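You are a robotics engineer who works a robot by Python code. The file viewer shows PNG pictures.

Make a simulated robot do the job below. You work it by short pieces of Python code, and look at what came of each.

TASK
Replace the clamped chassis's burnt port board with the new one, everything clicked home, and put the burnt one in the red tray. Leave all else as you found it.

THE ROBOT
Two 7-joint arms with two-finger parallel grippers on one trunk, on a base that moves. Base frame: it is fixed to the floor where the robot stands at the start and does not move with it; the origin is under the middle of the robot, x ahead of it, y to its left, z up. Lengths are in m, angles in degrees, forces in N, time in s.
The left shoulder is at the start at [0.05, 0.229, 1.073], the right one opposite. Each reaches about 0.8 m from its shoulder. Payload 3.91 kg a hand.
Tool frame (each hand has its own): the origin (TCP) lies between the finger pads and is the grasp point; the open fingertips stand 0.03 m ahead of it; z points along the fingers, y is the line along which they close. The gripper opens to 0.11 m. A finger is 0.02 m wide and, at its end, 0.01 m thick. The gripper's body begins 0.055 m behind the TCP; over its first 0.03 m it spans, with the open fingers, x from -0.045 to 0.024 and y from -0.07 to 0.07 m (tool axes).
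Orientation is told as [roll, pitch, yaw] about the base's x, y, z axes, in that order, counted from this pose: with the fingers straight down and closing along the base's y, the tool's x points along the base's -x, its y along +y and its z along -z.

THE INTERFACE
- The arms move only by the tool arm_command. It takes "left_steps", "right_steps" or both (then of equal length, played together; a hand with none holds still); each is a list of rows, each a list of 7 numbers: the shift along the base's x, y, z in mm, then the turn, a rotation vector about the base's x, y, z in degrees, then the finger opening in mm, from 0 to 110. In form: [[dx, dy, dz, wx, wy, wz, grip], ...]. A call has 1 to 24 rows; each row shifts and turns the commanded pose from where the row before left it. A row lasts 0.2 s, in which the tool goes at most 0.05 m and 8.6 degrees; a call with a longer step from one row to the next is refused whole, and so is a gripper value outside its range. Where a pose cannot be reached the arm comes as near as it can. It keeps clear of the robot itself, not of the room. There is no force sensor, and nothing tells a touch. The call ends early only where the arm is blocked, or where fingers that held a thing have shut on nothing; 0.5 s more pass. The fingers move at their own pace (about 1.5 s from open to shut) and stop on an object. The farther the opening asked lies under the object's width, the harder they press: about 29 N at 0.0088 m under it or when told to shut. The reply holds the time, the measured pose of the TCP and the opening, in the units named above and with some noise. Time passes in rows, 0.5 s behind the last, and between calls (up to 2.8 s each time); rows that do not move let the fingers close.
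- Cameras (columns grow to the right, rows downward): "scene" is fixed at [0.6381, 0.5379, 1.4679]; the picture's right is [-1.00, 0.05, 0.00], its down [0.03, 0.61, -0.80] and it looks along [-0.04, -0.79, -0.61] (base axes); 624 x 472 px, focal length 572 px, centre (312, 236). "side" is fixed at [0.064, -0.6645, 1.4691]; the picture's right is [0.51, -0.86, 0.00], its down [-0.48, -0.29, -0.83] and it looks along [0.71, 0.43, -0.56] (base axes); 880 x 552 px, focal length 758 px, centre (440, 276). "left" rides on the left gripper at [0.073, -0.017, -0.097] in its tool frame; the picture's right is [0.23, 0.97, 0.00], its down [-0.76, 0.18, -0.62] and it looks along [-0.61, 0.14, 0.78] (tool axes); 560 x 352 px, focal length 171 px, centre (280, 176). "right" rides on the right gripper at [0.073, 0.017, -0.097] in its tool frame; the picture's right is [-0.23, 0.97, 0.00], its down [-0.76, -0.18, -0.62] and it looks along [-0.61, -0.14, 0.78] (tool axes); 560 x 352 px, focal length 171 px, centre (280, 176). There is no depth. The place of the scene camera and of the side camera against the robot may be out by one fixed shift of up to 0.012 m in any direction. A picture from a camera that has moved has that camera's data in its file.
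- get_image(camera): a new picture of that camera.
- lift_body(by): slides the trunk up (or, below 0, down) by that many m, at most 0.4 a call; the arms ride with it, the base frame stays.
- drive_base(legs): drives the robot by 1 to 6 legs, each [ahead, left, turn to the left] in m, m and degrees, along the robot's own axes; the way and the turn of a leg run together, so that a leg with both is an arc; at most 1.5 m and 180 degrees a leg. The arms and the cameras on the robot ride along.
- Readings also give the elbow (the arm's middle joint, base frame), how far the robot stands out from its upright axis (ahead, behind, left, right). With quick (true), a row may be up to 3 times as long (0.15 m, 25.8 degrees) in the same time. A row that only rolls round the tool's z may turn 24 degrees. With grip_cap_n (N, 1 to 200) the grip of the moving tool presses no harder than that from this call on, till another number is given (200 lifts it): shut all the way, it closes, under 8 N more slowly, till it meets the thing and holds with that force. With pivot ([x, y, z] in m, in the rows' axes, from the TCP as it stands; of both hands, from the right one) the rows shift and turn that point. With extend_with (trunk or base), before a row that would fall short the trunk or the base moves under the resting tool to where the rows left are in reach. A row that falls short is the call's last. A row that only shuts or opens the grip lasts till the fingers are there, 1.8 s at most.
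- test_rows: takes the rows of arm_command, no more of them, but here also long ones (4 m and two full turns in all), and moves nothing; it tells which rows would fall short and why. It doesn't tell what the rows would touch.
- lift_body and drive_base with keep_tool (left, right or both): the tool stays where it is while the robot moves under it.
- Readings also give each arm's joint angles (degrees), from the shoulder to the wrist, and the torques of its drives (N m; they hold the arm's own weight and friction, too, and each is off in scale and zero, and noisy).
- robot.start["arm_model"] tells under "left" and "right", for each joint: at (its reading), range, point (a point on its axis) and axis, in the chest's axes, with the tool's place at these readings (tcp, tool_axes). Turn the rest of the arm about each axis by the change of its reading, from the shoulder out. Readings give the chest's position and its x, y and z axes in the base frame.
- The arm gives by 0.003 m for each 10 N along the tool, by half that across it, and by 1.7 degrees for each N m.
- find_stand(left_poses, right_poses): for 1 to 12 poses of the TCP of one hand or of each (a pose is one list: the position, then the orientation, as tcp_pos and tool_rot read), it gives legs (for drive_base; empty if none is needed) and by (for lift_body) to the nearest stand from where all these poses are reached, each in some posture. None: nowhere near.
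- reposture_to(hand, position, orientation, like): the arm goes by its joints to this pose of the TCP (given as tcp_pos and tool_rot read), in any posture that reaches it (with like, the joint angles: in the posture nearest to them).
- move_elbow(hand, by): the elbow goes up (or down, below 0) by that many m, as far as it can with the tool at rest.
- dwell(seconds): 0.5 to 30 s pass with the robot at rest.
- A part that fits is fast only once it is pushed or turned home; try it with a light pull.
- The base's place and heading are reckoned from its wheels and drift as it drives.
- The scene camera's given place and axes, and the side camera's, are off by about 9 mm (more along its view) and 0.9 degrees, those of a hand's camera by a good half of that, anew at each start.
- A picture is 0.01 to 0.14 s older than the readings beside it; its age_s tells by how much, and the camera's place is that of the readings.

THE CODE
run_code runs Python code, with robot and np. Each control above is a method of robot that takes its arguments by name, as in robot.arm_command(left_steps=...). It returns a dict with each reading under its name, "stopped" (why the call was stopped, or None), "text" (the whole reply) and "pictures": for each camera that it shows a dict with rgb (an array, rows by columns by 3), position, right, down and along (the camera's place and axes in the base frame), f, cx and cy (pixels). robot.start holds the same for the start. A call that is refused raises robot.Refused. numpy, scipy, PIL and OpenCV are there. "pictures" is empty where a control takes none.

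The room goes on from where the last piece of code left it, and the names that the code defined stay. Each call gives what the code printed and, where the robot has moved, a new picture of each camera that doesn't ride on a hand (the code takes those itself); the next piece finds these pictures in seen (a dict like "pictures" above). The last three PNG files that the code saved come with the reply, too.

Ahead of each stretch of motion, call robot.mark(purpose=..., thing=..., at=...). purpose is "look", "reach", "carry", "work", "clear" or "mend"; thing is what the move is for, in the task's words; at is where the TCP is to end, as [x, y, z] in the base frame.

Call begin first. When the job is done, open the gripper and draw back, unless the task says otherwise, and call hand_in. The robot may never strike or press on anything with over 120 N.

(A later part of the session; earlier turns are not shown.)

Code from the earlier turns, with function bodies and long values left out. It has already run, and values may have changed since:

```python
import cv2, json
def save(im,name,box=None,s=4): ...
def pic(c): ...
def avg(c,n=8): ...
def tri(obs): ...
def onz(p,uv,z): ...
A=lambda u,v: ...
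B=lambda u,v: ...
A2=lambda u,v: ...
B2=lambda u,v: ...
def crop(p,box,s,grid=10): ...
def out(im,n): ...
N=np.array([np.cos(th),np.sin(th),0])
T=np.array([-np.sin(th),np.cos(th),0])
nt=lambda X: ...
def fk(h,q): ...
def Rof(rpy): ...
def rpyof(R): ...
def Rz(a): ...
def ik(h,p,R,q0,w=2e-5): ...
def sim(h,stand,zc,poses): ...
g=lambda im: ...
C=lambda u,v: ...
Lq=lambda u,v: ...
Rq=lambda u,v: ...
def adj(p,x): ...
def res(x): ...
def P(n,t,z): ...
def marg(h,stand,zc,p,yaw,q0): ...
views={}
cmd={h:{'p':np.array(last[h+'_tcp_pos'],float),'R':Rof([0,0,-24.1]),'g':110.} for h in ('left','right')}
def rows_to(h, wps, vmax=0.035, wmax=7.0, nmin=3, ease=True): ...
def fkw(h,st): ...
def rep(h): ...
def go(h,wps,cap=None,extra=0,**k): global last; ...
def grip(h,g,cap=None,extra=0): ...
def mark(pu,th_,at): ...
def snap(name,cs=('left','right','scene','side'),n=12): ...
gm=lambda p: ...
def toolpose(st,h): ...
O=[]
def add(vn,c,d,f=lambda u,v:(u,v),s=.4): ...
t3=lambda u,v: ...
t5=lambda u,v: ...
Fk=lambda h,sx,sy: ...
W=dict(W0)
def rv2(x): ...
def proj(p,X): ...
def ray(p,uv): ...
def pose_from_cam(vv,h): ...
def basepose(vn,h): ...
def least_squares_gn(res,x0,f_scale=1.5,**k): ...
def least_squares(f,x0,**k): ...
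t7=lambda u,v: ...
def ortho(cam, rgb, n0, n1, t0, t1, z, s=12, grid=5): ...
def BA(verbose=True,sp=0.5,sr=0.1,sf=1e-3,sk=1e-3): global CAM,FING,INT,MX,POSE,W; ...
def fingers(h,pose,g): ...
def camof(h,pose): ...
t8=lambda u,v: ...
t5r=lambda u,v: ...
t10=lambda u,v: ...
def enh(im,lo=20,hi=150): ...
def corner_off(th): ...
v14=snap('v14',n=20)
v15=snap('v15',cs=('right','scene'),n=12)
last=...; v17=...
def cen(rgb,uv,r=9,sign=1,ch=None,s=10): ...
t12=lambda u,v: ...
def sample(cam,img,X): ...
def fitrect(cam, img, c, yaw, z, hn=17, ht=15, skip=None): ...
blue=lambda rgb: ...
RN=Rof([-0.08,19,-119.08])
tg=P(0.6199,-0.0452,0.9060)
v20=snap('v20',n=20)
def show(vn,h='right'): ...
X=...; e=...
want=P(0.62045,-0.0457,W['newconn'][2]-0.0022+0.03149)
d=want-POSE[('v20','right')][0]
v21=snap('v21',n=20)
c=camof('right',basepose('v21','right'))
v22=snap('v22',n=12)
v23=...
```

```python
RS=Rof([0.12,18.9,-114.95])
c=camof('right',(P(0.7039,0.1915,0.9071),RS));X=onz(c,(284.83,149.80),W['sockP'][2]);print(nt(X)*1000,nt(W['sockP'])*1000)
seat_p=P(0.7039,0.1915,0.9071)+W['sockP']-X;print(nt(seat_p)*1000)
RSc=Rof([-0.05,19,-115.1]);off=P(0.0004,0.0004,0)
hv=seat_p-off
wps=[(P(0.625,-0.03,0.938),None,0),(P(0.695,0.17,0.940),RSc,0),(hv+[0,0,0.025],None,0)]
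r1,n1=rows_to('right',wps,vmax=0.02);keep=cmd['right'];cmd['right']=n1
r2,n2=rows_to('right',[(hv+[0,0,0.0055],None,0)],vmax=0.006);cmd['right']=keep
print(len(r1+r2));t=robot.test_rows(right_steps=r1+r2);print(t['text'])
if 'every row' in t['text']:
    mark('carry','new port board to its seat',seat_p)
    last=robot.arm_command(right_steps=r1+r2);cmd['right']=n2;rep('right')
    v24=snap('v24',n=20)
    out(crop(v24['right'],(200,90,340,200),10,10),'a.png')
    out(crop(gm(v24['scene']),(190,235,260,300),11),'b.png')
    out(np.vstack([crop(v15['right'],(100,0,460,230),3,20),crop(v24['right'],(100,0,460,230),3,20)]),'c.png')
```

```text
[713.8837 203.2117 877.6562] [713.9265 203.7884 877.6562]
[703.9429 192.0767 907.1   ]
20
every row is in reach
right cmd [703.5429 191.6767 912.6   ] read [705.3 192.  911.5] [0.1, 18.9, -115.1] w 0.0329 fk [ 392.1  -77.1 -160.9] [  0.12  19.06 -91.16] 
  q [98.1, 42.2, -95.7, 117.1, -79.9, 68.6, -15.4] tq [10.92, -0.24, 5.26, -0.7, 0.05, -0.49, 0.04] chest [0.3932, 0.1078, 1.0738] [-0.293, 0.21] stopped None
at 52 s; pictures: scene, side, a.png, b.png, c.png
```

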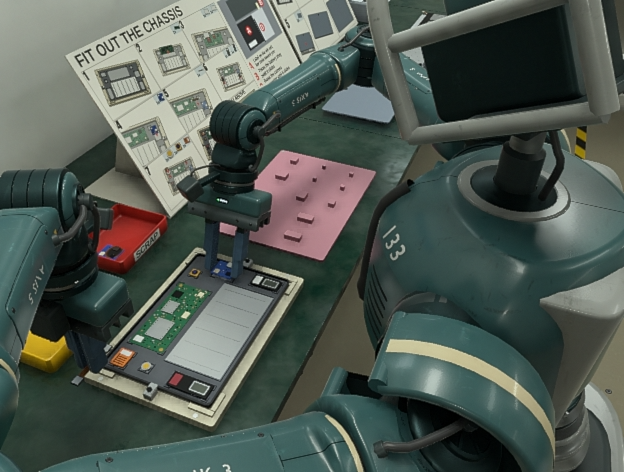

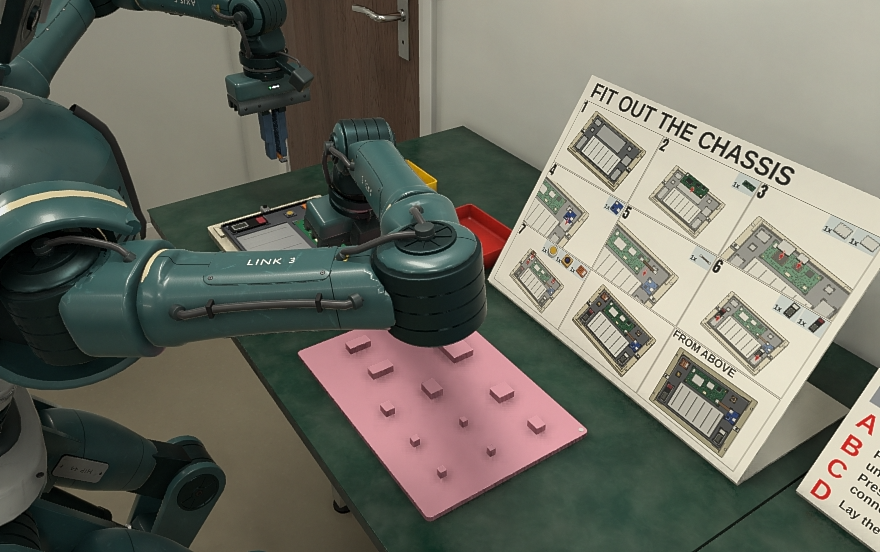

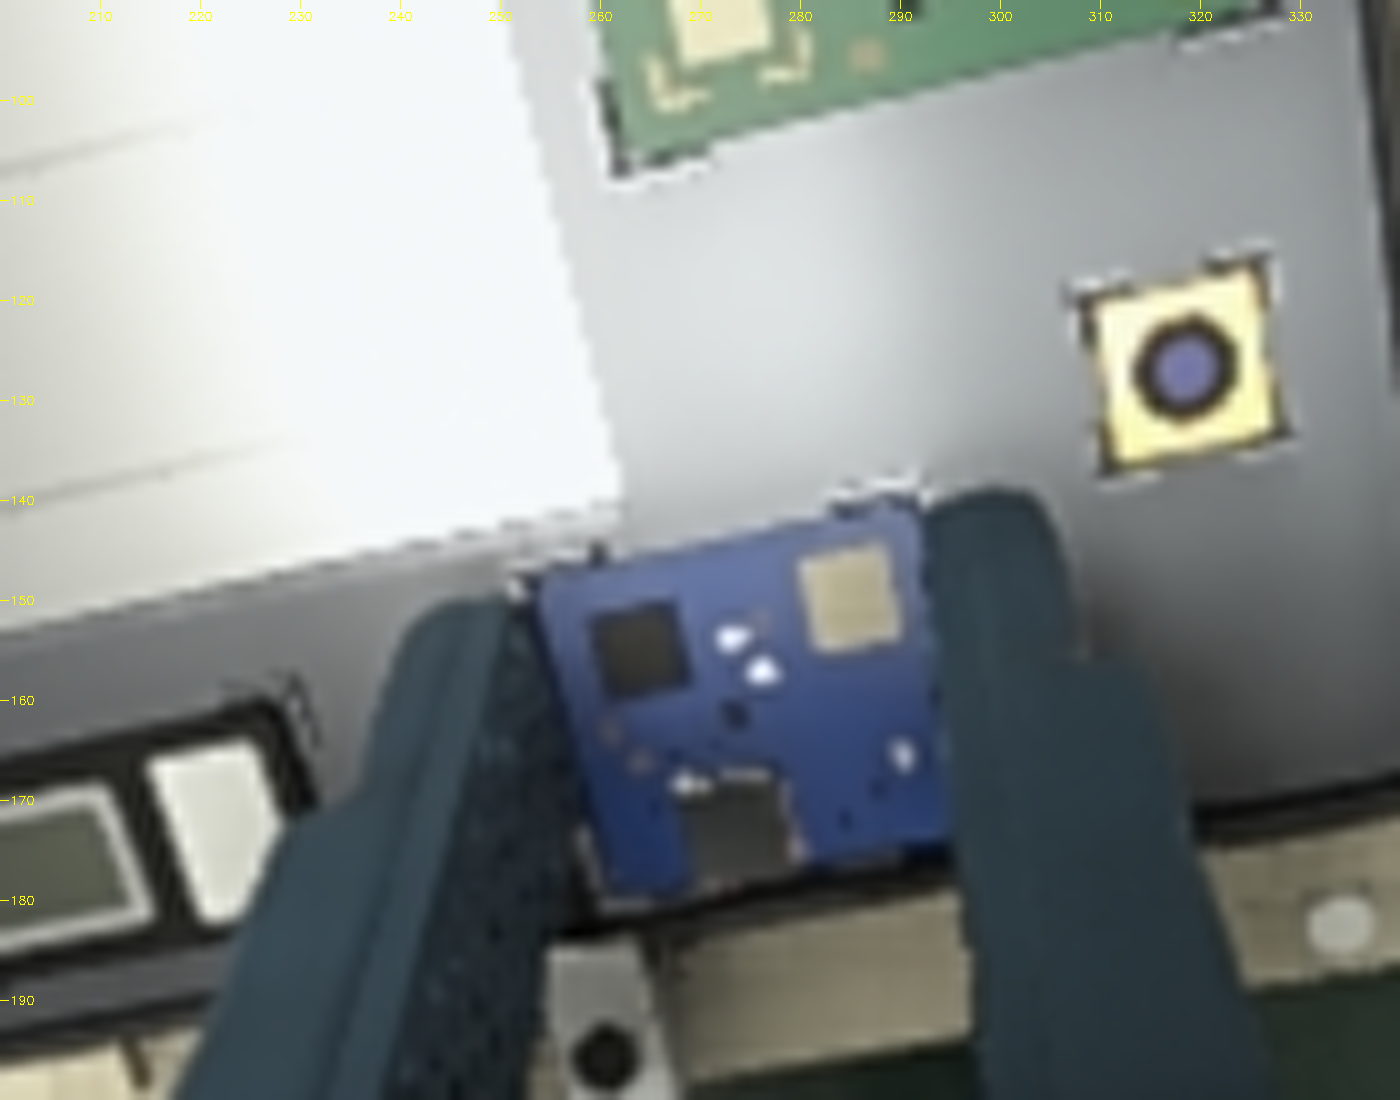

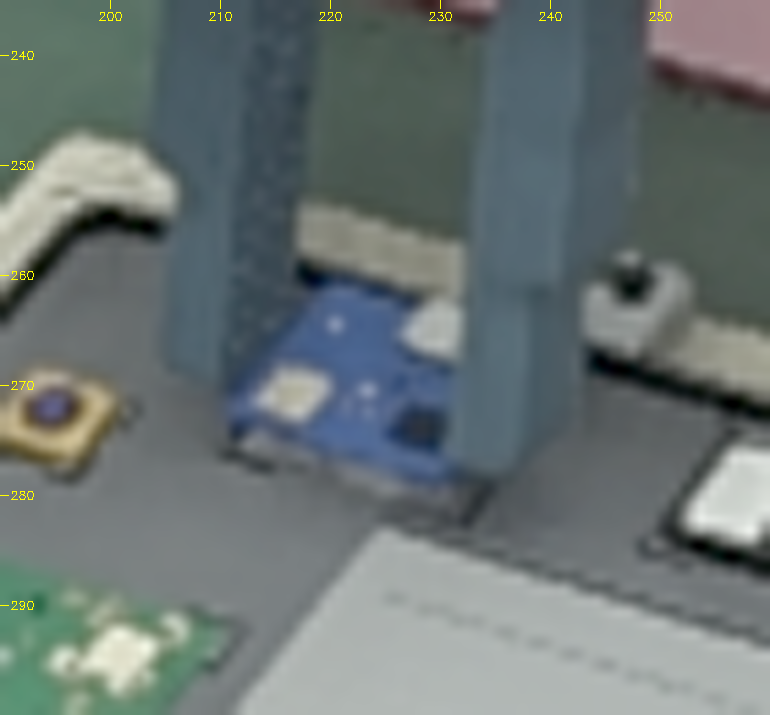

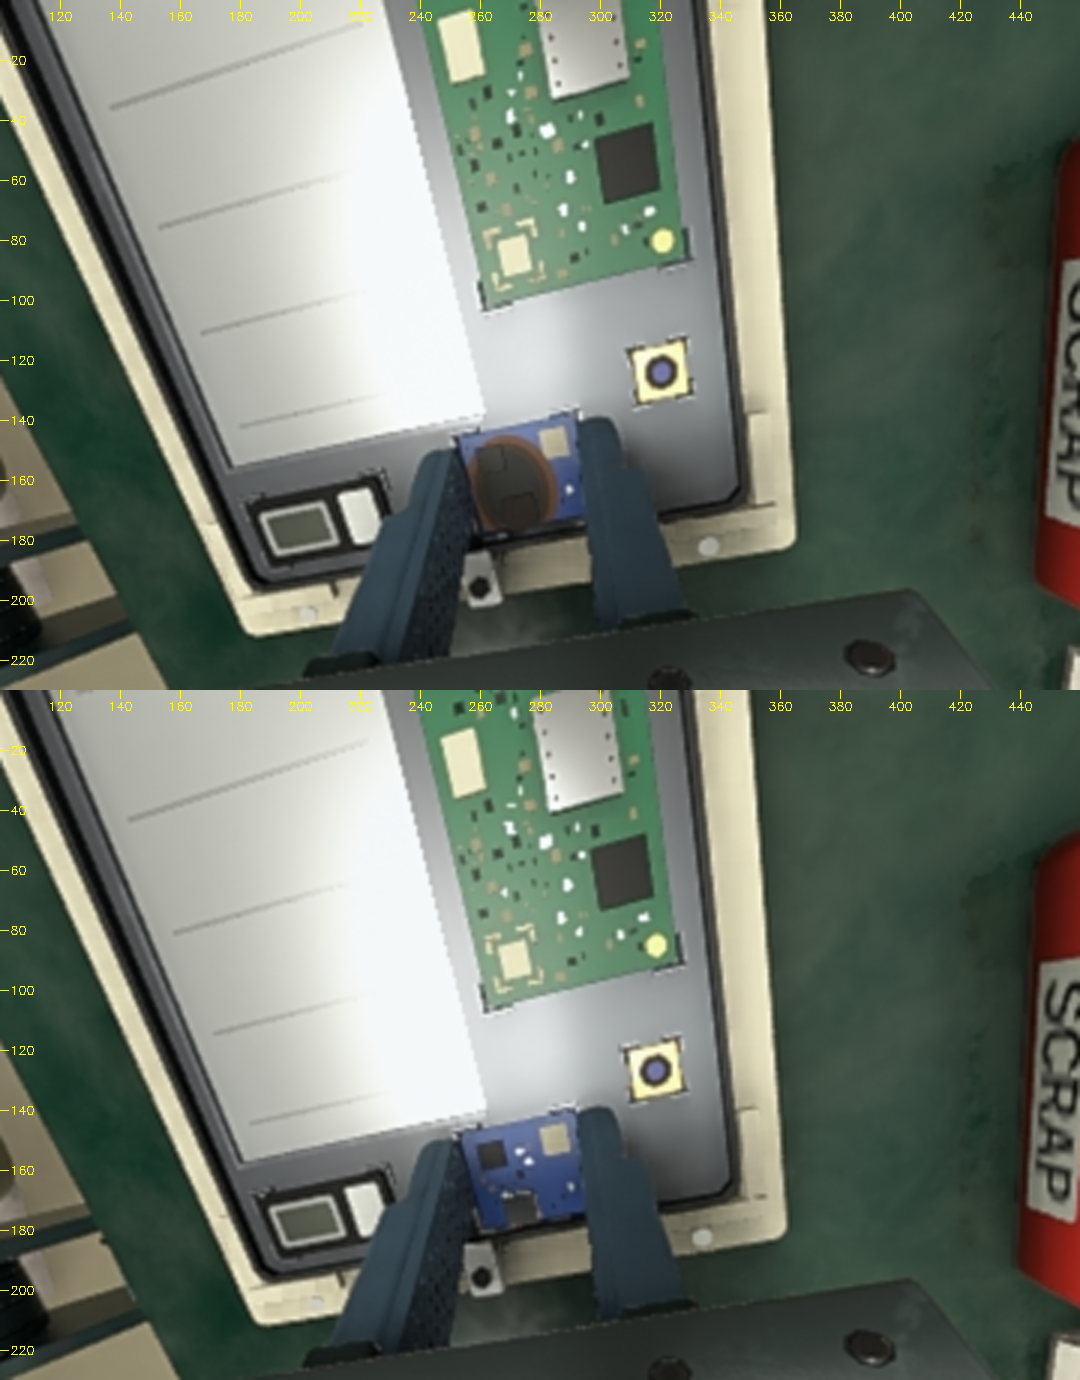

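```python
def region(rs,step=0.8):
    Xs=[]
    for n0,n1,t0,t1,z in rs:
        a,b=np.meshgrid(np.arange(n0,n1,step),np.arange(t0,t1,step));Xs.append((a.reshape(-1,1)*N+b.reshape(-1,1)*T+[0,0,z])/1000)
    return np.concatenate(Xs)[None]
REG={'right':region([(700,760,238,275,877),(736,758,208,228,878.5),(612,650,180,220,878),(745,780,160,190,875)]),
     'left':region([(736,760,238,275,877),(736,758,208,228,878.5),(612,665,180,220,878),(730,780,160,190,875),(670,695,158,178,882)])}
def hp(rgb):
    g=np.sqrt(rgb.astype(np.float32).mean(2));a=cv2.GaussianBlur(g,(0,0),1.0)-cv2.GaussianBlur(g,(0,0),4)
    return a/np.sqrt(cv2.GaussianBlur(a*a,(0,0),6)+0.1)
from scipy.ndimage import map_coordinates
def samp(cam,img,X):
    uv=proj(cam,X[0])-.5;return map_coordinates(img,[uv[:,1],uv[:,0]],order=1,mode='nearest')
VP={}
def align(vn,ref,h,refpose=None):
    X=REG[h];rp=refpose or VP.get((ref,h)) or POSE[(ref,h)];a=samp(camof(h,rp),hp(views[ref][h]['rgb']).astype(float),X);im=hp(views[vn][h]['rgb']).astype(float);p0,R0_=basepose(vn,h)
    pose=lambda x:(p0+x[:3]/1000,rv2(x[3:])@R0_)
    f=lambda x:np.r_[samp(camof(h,pose(x)),im,X)-a,x[3:]/0.06*1.0]
    x=np.zeros(6)
    for it in range(12):
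        r=f(x);J=np.stack([(f(x+.02*e)-f(x-.02*e))/.04 for e in np.eye(6)],1);w=1/np.sqrt(1+(r/.2)**2);w[-3:]=1
        d=-np.linalg.solve(J.T@(J*w[:,None]),J.T@(w*r));x+=d
        if np.abs(d).max()<.003:break
    VP[(vn,h)]=pose(x);print(vn,h,(nt(pose(x)[0])*1000).round(2),rpyof(pose(x)[1]).round(2),'rms',np.std(r).round(3),'cmd',(nt(views[vn]['cmd'][h]['p'])*1000).round(2));return pose(x)
VP[('v12','right')]=POSE[('v12','right')]
for vn in ('v9','v10','v11','v12','v13','v14','v15','v16','v24'):
    ps_=align(vn,'v12','right',POSE[('v12','right')])
    if vn not in('v13',):
        c=camof('right',ps_);z=877.6+({'v16':(ps_[0][2]-VP[('v15','right')][0][2])*1000 if vn=='v16' else 0,'v24':ps_[0][2]*1000-907.1}.get(vn,0))
        uv,_=cen(views[vn]['right']['rgb'],proj(c,W['sockP']+[0,0,(z-877.6)/1000]),r=10);print('   socket',(nt(onz(c,uv,z/1000))*1000).round(2),np.round(uv,2))
for vn in ('v7','v14','v15','v16','v24'):
    uv,_=cen(views[vn]['scene']['rgb'],{'v24':(216.7,270.8),'v16':(217.3,272.3)}.get(vn,(217.7,273.5)));print(vn,np.round(uv,2),end=' ')
    if vn!='v7':
        c=camof('right',VP[(vn,'right')]);uv2,_=cen(views[vn]['right']['rgb'],(284.7,148.5),r=10);print(nt(tri([(CAM['scene'],uv),(c,uv2)])[0])*1000)
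```

```text
v9 right [704.58 195.44 914.94] [  -0.19    0.02 -114.64] rms 0.315 cmd [703.6 195.5 916. ]
   socket [714.  203.8 877.6] [282.66 139.93]
v10 right [703.16 195.54 906.64] [   0.04    7.95 -115.18] rms 0.236 cmd [703.  194.6 906.8]
   socket [713.9 203.8 877.6] [285.11 147.95]
v11 right [703.85 194.67 906.65] [  -0.03    8.11 -114.71] rms 0.206 cmd [703.6 193.9 906.5]
   socket [713.87 203.79 877.6 ] [284.22 147.32]
v12 right [703.94 191.61 907.2 ] [  -0.24   16.1  -114.75] rms 0.003 cmd [703.8 191.2 906.8]
   socket [713.86 203.85 877.6 ] [284.55 147.71]
v13 right [704.32 191.72 914.64] [  -0.25   16.23 -114.83] rms 0.127 cmd [703.8 191.2 920.8]
v14 right [703.5  190.07 907.16] [   0.09   18.83 -114.8 ] rms 0.182 cmd [703.8  190.31 905.69]
   socket [713.9  203.81 877.6 ] [284.87 147.36]
v15 right [703.74 190.04 907.16] [   0.01   18.94 -114.86] rms 0.114 cmd [703.8  190.31 905.69]
   socket [713.86 203.95 877.6 ] [284.56 147.29]
v16 right [703.94 190.42 909.7 ] [   0.03   18.83 -114.81] rms 0.125 cmd [703.8  190.31 909.69]
   socket [714.08 204.27 880.14] [284.58 147.29]
v24 right [704.74 192.44 912.42] [   0.06   19.   -115.02] rms 0.138 cmd [703.54 191.68 912.6 ]
   socket [714.81 204.31 882.92] [284.92 149.64]
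v7 [217.73 273.51] v14 [217.83 273.56] [713.8761 203.7942 877.6495]
v15 [217.85 273.67] [713.8117 203.9161 877.5394]
v16 [217.36 272.45] [714.1077 204.3189 880.2763]
v24 [216.76 270.81] [714.8446 204.3809 883.3478]
at 52 s; pictures: none, as the robot has not moved
```

```python
c23=camof('right',VP[('v24','right')])
print('yaw in grip',fitrect(c23,-v23['right']['rgb'][...,0].astype(float),(704.8,196.4),-.2,882.9,skip={'t-':(-11,3),'n+':(-20,20),'n-':(-20,20)}))
print('burnt yaw',fitrect(camof('right',VP[('v14','right')]),blue(v14['right']['rgb']),(703.9,195.8),-.2,877.2,skip={'t-':(-20,6),'n-':(-20,20)}))
def where(vn):
    ps_=align(vn,'v15','right');c=camof('right',ps_);uv2,_=cen(views[vn]['right']['rgb'],(284.7,149.5),r=10)
    X=onz(c,uv2,ps_[0][2]-0.0293);uv,_=cen(views[vn]['scene']['rgb'],proj(CAM['scene'],X));Y=tri([(CAM['scene'],uv),(c,uv2)])[0]
    print('  socket',(nt(Y)*1000).round(2),'px',np.round(uv2,2),np.round(uv,2),' seated: [713.88 203.82 877.6]');return Y
go('right',[(cmd['right']['p']+P(-0.00096,-0.00058,-0.0024),Rz(0.12)@cmd['right']['R'],0)],nmin=2,ease=False)
v25=snap('v25',cs=('right','scene'),n=20);Y=where('v25')
```

```text
yaw in grip (array([699.09, 196.45]), np.float64(0.05), np.float64(34.0), np.float64(30.12), np.float64(0.2))
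burnt yaw (array([703.84, 195.67]), np.float64(-0.83), np.float64(34.0), np.float64(30.55), np.float64(0.23))
right cmd [702.5829 191.0967 910.2   ] read [703.7 191.6 910.5] [0.2, 18.9, -115.1] w 0.0329 fk [ 390.8  -78.4 -163.3] [  0.2   19.02 -91.05] 
  q [97.9, 42.5, -95.9, 117.5, -80.3, 68.4, -15.4] tq [10.86, 0.01, 5.38, -0.71, 0.11, -0.43, -0.04] chest [0.3932, 0.1077, 1.0738] [-0.293, 0.21] stopped None
v25 right [703.52 191.06 910.14] [   0.18   18.99 -115.01] rms 0.104 cmd [702.58 191.1  910.2 ]
  socket [713.69 203.01 881.21] px [284.92 149.63] [218.   271.51]  seated: [713.88 203.82 877.6]
at 53 s; pictures: scene, side
```

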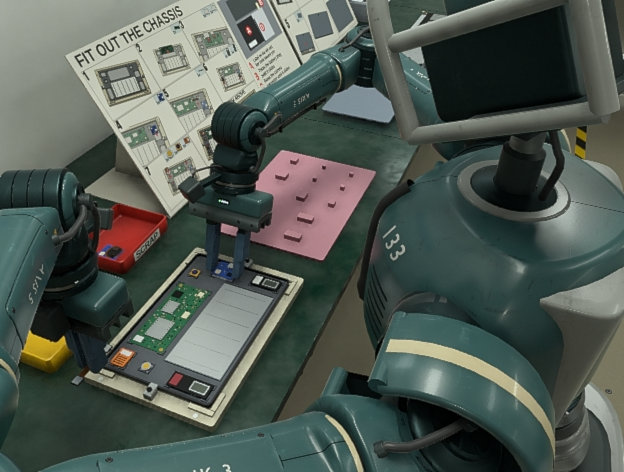

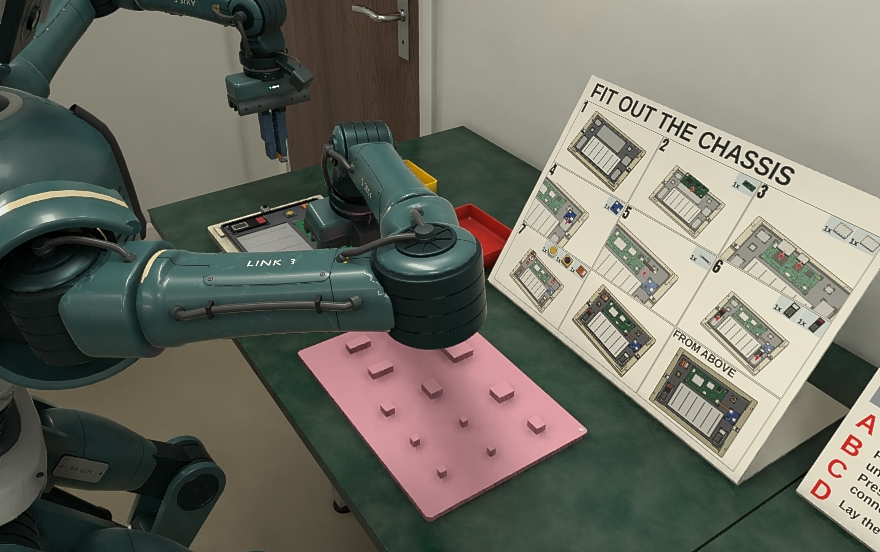

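```python
p0=cmd['right']['p']
go('right',[(p0+P(0.0002,0.00055,-0.0005),None,0),(p0+P(0.0002,0.00055,-0.0032),None,0)],vmax=0.0008,ease=False)
v26=snap('v26',cs=('right','scene'),n=20);Y=where('v26')
out(np.hstack([crop(v15['right'],(230,125,320,195),9,10),crop(v26['right'],(230,125,320,195),9,10)]),'a.png')
out(np.hstack([crop(gm(v15['scene']),(195,245,255,295),13),crop(gm(v26['scene']),(195,245,255,295),13)]),'b.png')
```

```text
right cmd [702.7829 191.6467 907.    ] read [703.4 191.7 907.7] [0.3, 19.1, -114.9] w 0.0329 fk [ 390.6  -77.3 -165.7] [  0.21  19.   -91.04] 
  q [97.6, 42.3, -96.0, 117.5, -80.7, 68.2, -15.2] tq [10.13, -0.02, 4.73, -0.42, 0.0, -0.43, 0.04] chest [0.3931, 0.1078, 1.0738] [-0.293, 0.21] stopped None
v26 right [703.49 192.05 908.02] [   0.25   19.1  -114.98] rms 0.128 cmd [702.78 191.65 907.  ]
  socket [713.63 204.01 879.16] px [284.92 149.61] [217.87 272.93]  seated: [713.88 203.82 877.6]
at 54 s; pictures: scene, side, a.png, b.png
```

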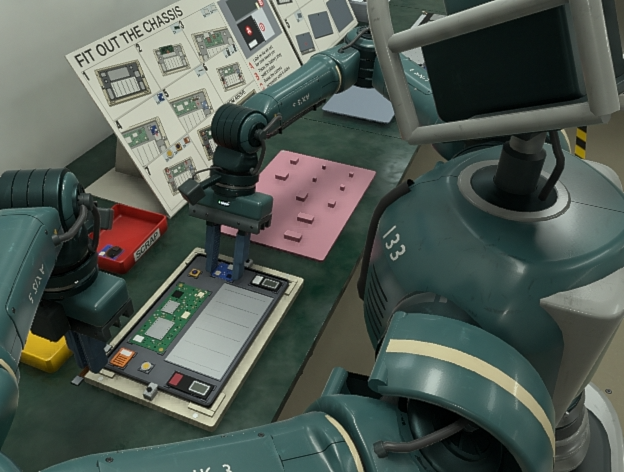

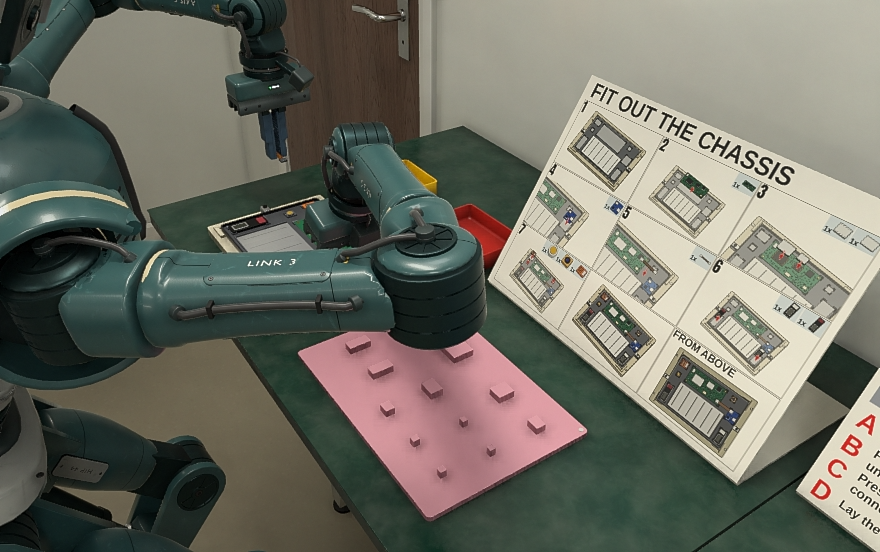

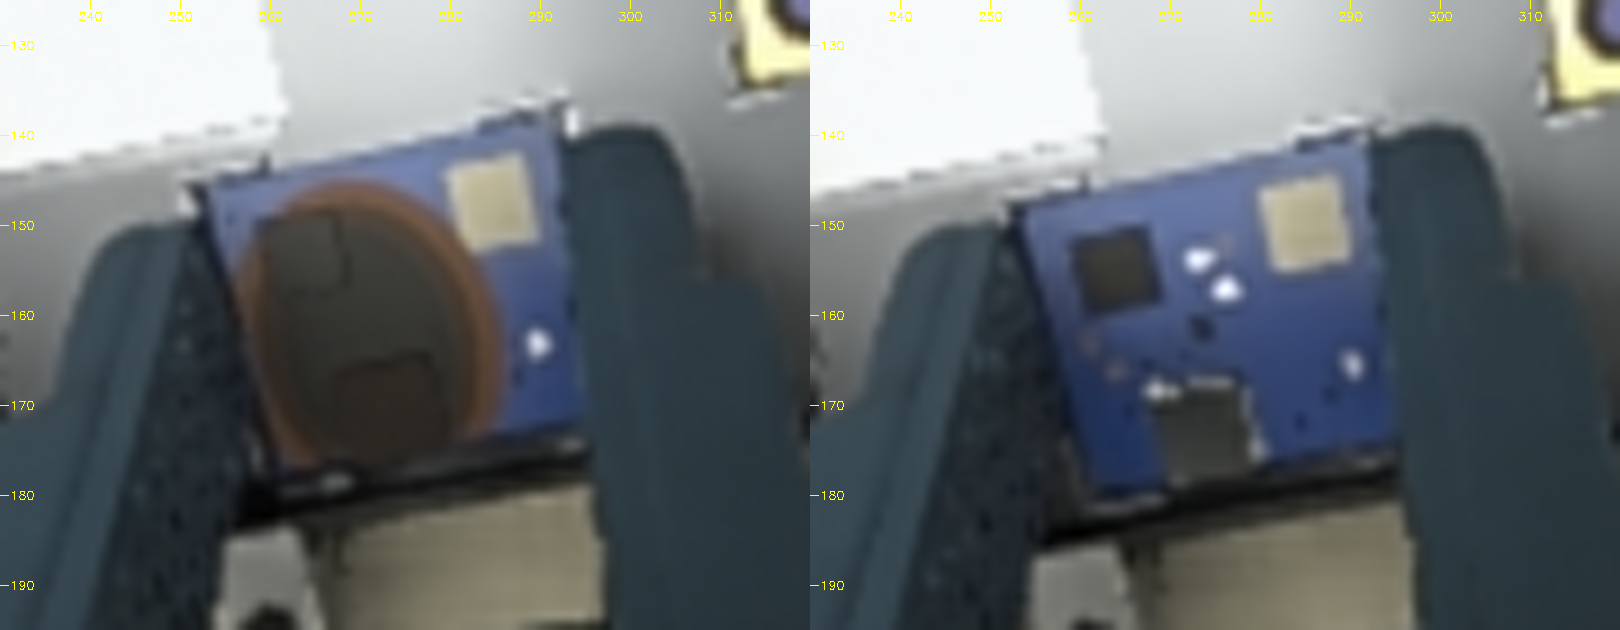

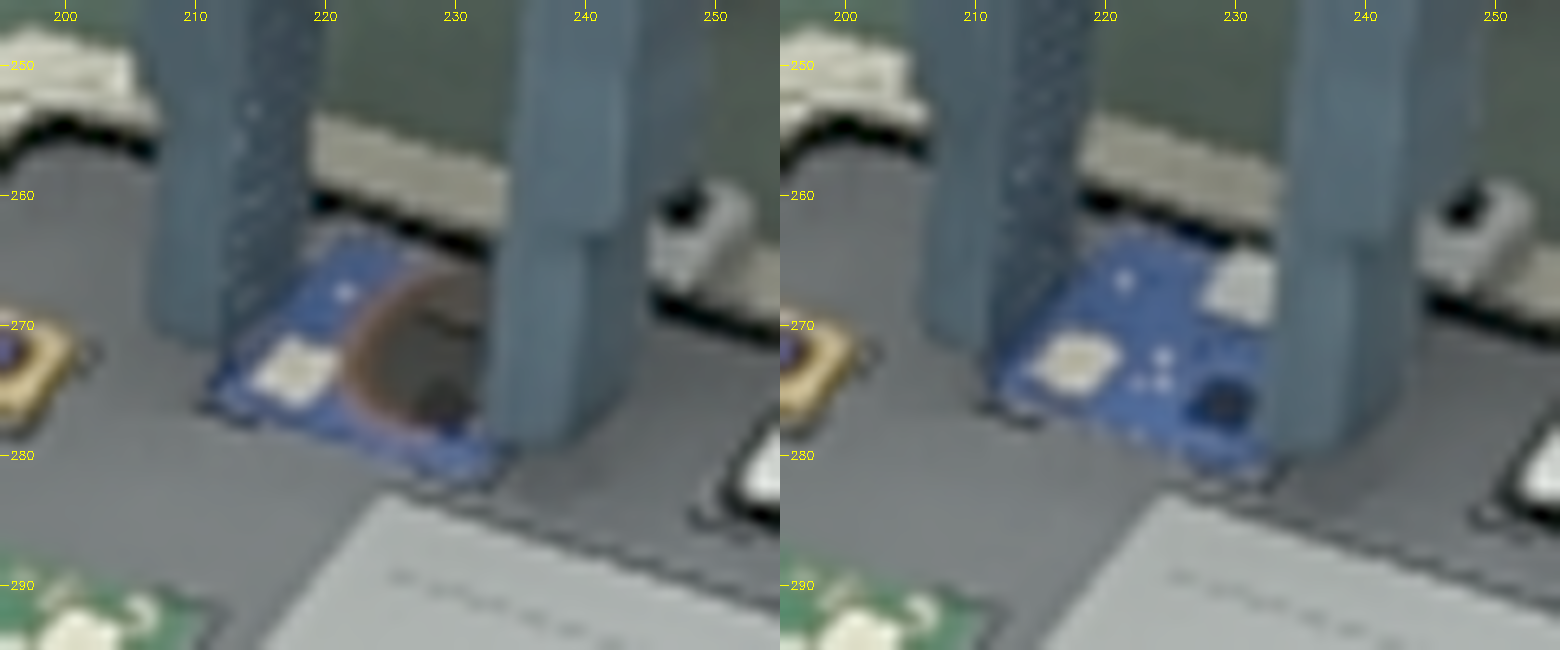

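```python
p0=cmd['right']['p'];tg=p0+P(0.00025,-0.0001,-0.0022)
mark('work','new port board',tg)
go('right',[(tg,None,0)],vmax=0.0008,ease=False)
v27=snap('v27',cs=('right','scene'),n=20);Y=where('v27')
out(np.hstack([crop(v26['right'],(230,125,320,195),9,10),crop(v27['right'],(230,125,320,195),9,10)]),'a.png')
out(np.hstack([crop(gm(v15['scene']),(195,245,255,295),13),crop(gm(v27['scene']),(195,245,255,295),13)]),'b.png')
```

```text
right cmd [703.0329 191.5467 904.8   ] read [703.5 191.8 907.7] [0.1, 18.9, -115.1] w 0.0329 fk [ 391.   -77.2 -165.6] [  0.03  18.96 -91.11] 
  q [97.6, 42.2, -96.0, 117.3, -80.5, 68.3, -15.3] tq [8.45, -0.47, 3.14, -0.77, -0.19, -0.22, 0.07] chest [0.3928, 0.108, 1.0738] [-0.293, 0.21] stopped None
v27 right [703.63 192.16 908.06] [   0.02   18.91 -115.05] rms 0.119 cmd [703.03 191.55 904.8 ]
  socket [713.64 204.   879.15] px [284.91 149.63] [217.89 272.92]  seated: [713.88 203.82 877.6]
at 55 s; pictures: scene, side, a.png, b.png
```

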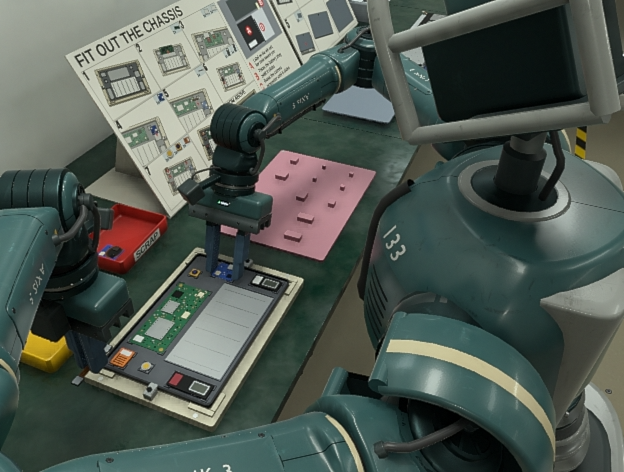

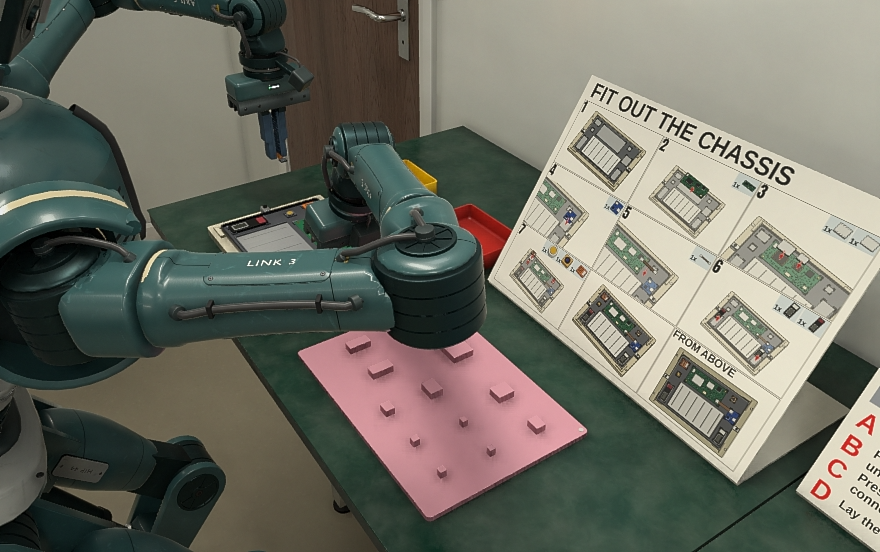

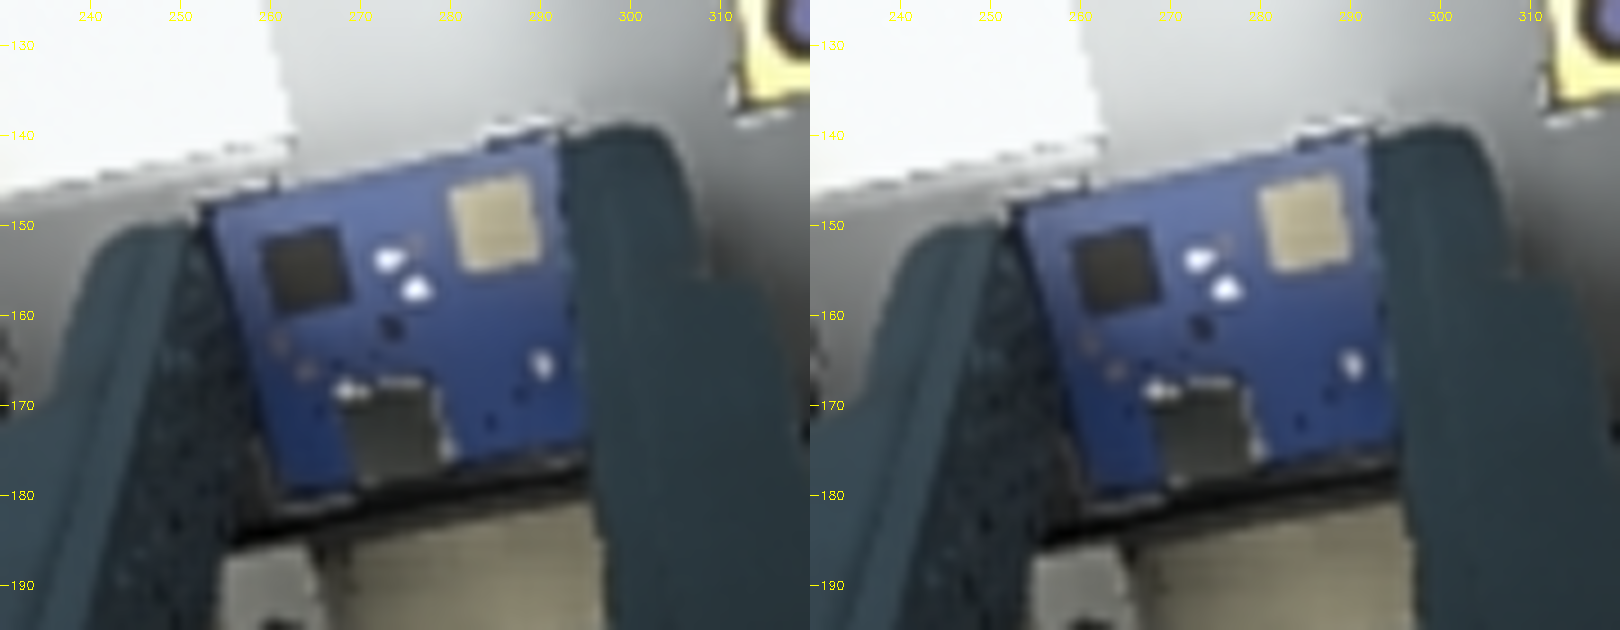

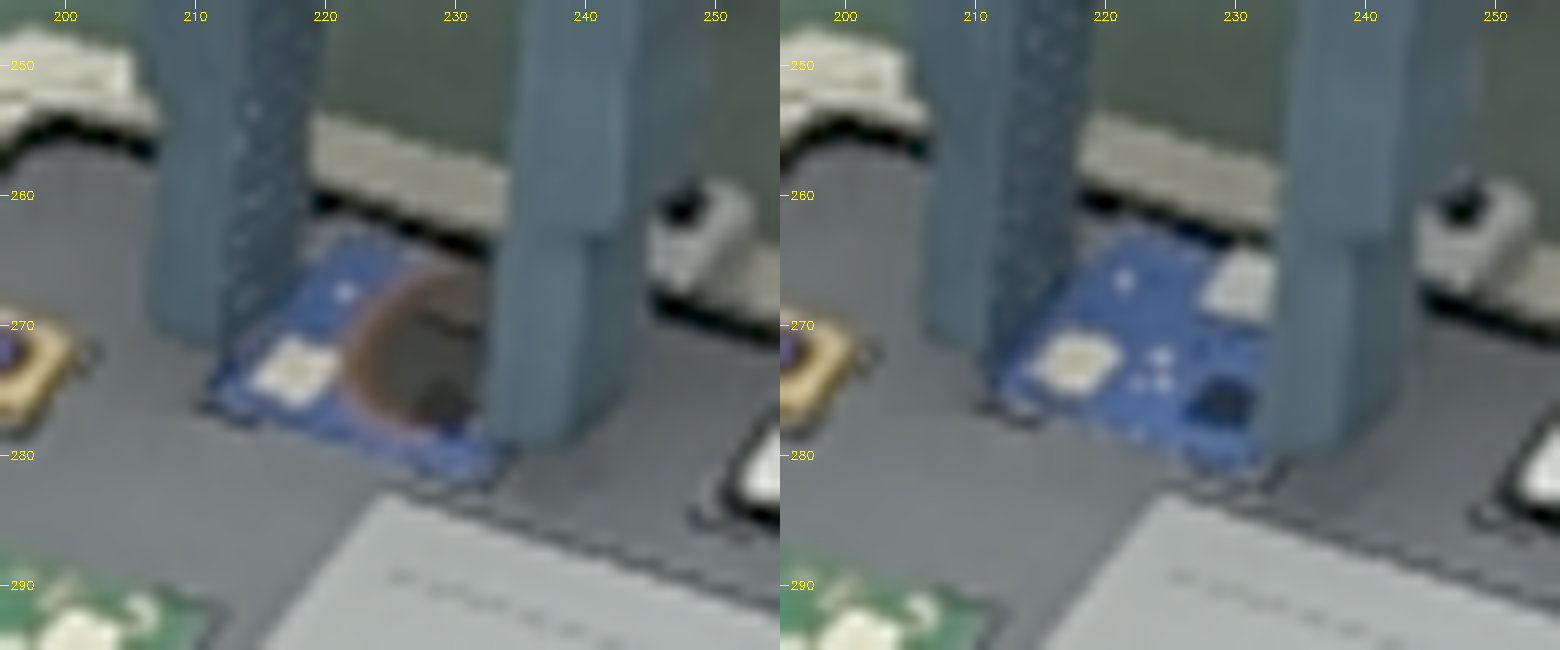

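```python
cA=camof('right',VP[('v14','right')]);cB=camof('right',VP[('v27','right')]);cC=camof('right',VP[('v15','right')])
out(np.hstack([ortho(cA,gm(v14['right']),678,728,172,220,877.4,s=16),ortho(cB,gm(v27['right']),678,728,172,220,877.4,s=16)]),'a.png')
# multi-view averages of the static guides
def stack(vs,n0,n1,t0,t1,z,s=24):
    ims=[ortho(camof('right',VP[(vn,'right')]),views[vn]['right']['rgb'],n0,n1,t0,t1,z,s=s).astype(float) for vn in vs];return np.mean(ims,0).astype(np.uint8)
vs=['v12','v13','v14','v15','v16','v24','v25','v26','v27']
out(np.hstack([stack(vs,698,726,236,266,877.8),stack(vs,732,760,203,233,877.4)]),'b.png')
out(np.hstack([stack(['v9','v10','v11','v14'],678,728,172,220,877.4,s=16),crop(v17['right'],(85,175,150,225),16)[:800]]),'c.png')
for vn,z in (('v14',.8776),('v15',.8776),('v12',.8776),('v27',.87915),('v26',.87915)):
    c=camof('right',VP[(vn,'right')]);rgb=views[vn]['right']['rgb']
    a=nt(onz(c,cen(rgb,proj(c,P(.7138,.2038,z)),r=10)[0],z))*1000;b=nt(onz(c,cen(rgb,proj(c,P(.7155,.1893,z)),r=4)[0],z))*1000;print(vn,a,b,b-a)
```

```text
v14 [713.8965 203.8093 877.6   ] [715.5713 189.0682 877.6   ] [  1.6748 -14.7411   0.    ]
v15 [713.8601 203.9501 877.6   ] [715.4491 189.2563 877.6   ] [  1.5891 -14.6937   0.    ]
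v12 [713.8638 203.852  877.6   ] [715.4447 189.1706 877.6   ] [  1.5809 -14.6814   0.    ]
v27 [713.7316 204.0912 879.15  ] [715.4385 189.244  879.15  ] [  1.7069 -14.8472   0.    ]
v26 [713.7095 204.081  879.15  ] [715.4112 189.2407 879.15  ] [  1.7017 -14.8403   0.    ]
at 55 s; pictures: a.png, b.png, c.png
```

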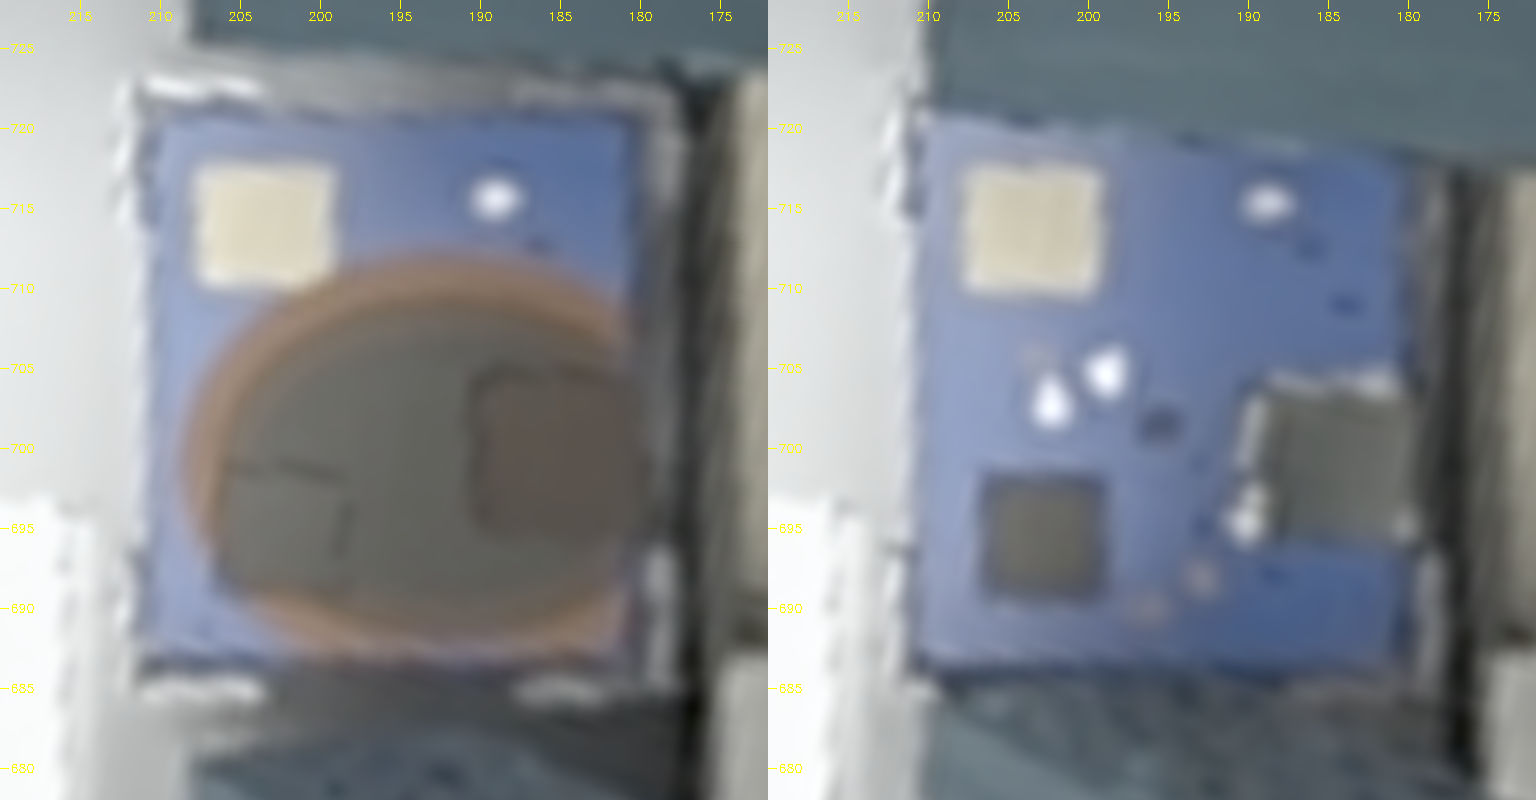

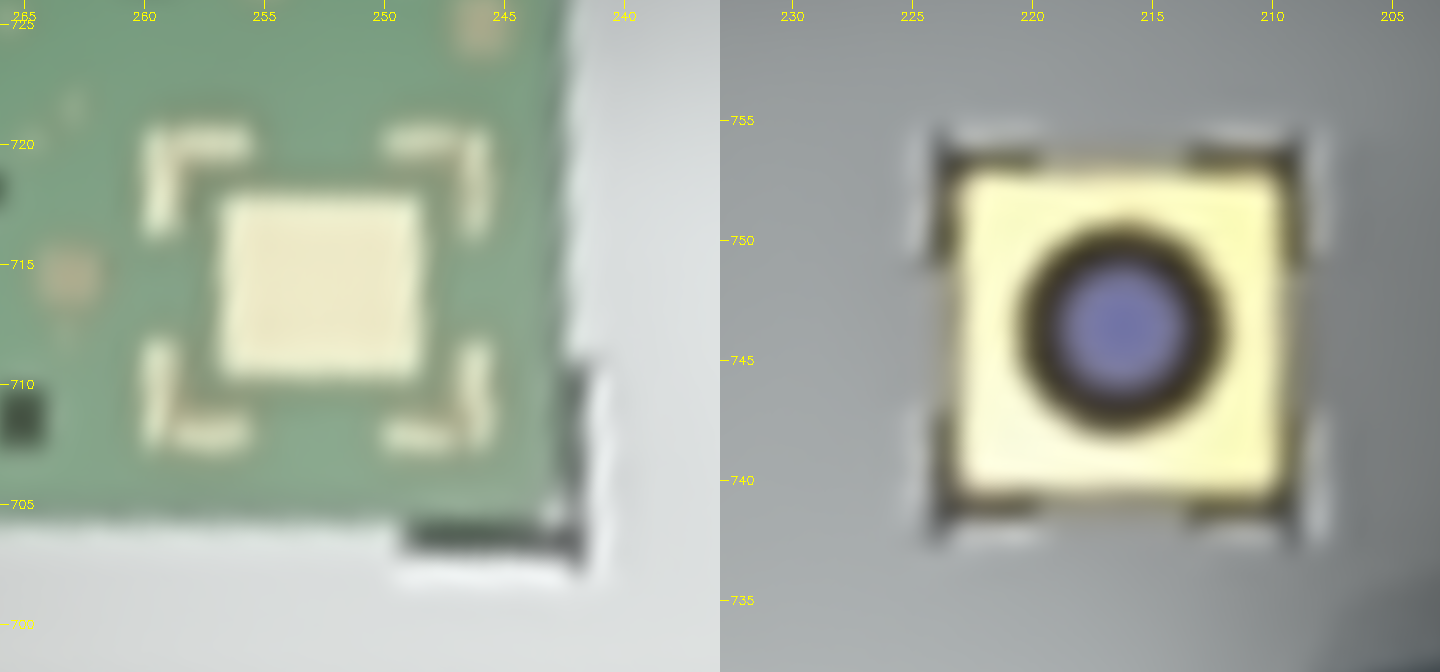

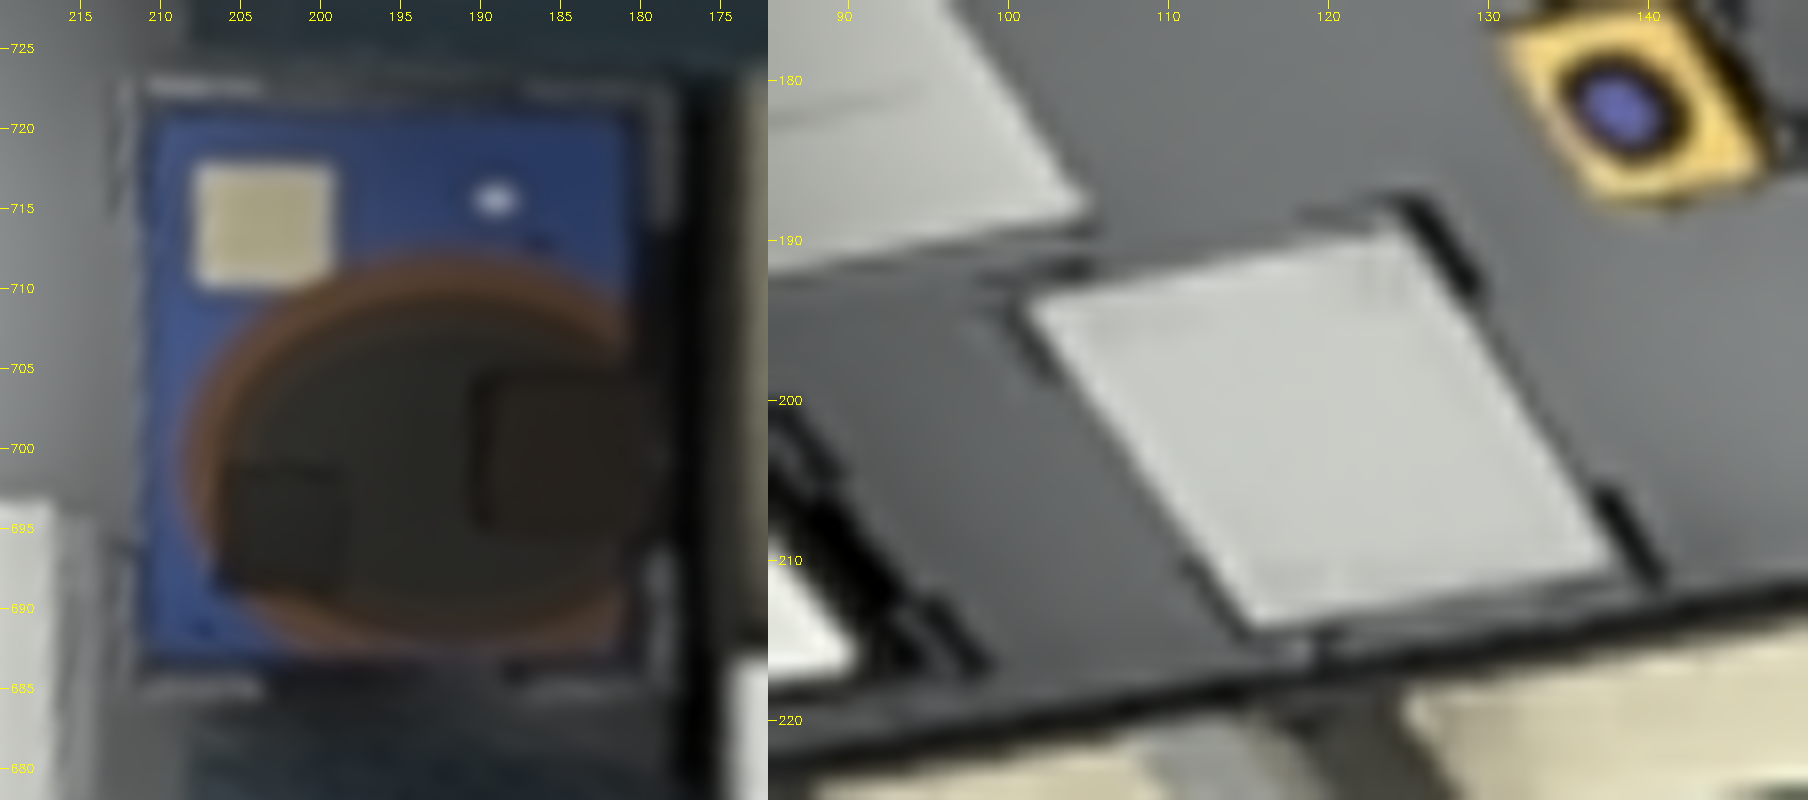

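```python
p0=cmd['right']['p'];tg=p0+P(0,0,-0.0022)
mark('work','new port board',tg)
go('right',[(tg,None,0)],vmax=0.0008,ease=False)
v28=snap('v28',cs=('right','scene'),n=20);Y=where('v28')
out(np.hstack([crop(v27['right'],(230,125,320,195),9,10),crop(v28['right'],(230,125,320,195),9,10)]),'a.png')
out(np.hstack([crop(gm(v15['scene']),(195,245,255,295),13),crop(gm(v28['scene']),(195,245,255,295),13)]),'b.png')
```

```text
right cmd [703.0329 191.5467 902.6   ] read [703.4 191.8 907.7] [0.2, 18.9, -115.0] w 0.0329 fk [ 390.9  -77.2 -165.7] [  0.19  18.9  -91.04] 
  q [97.6, 42.2, -96.0, 117.4, -80.7, 68.3, -15.2] tq [7.28, -0.3, 1.78, -0.7, -0.33, -0.14, 0.1] chest [0.3928, 0.1094, 1.0724] [-0.293, 0.21] stopped None
v28 right [703.53 192.14 907.99] [   0.22   18.95 -115.  ] rms 0.124 cmd [703.03 191.55 902.6 ]
  socket [713.65 204.01 879.12] px [284.92 149.62] [217.86 272.94]  seated: [713.88 203.82 877.6]
at 55 s; pictures: scene, side, a.png, b.png
```

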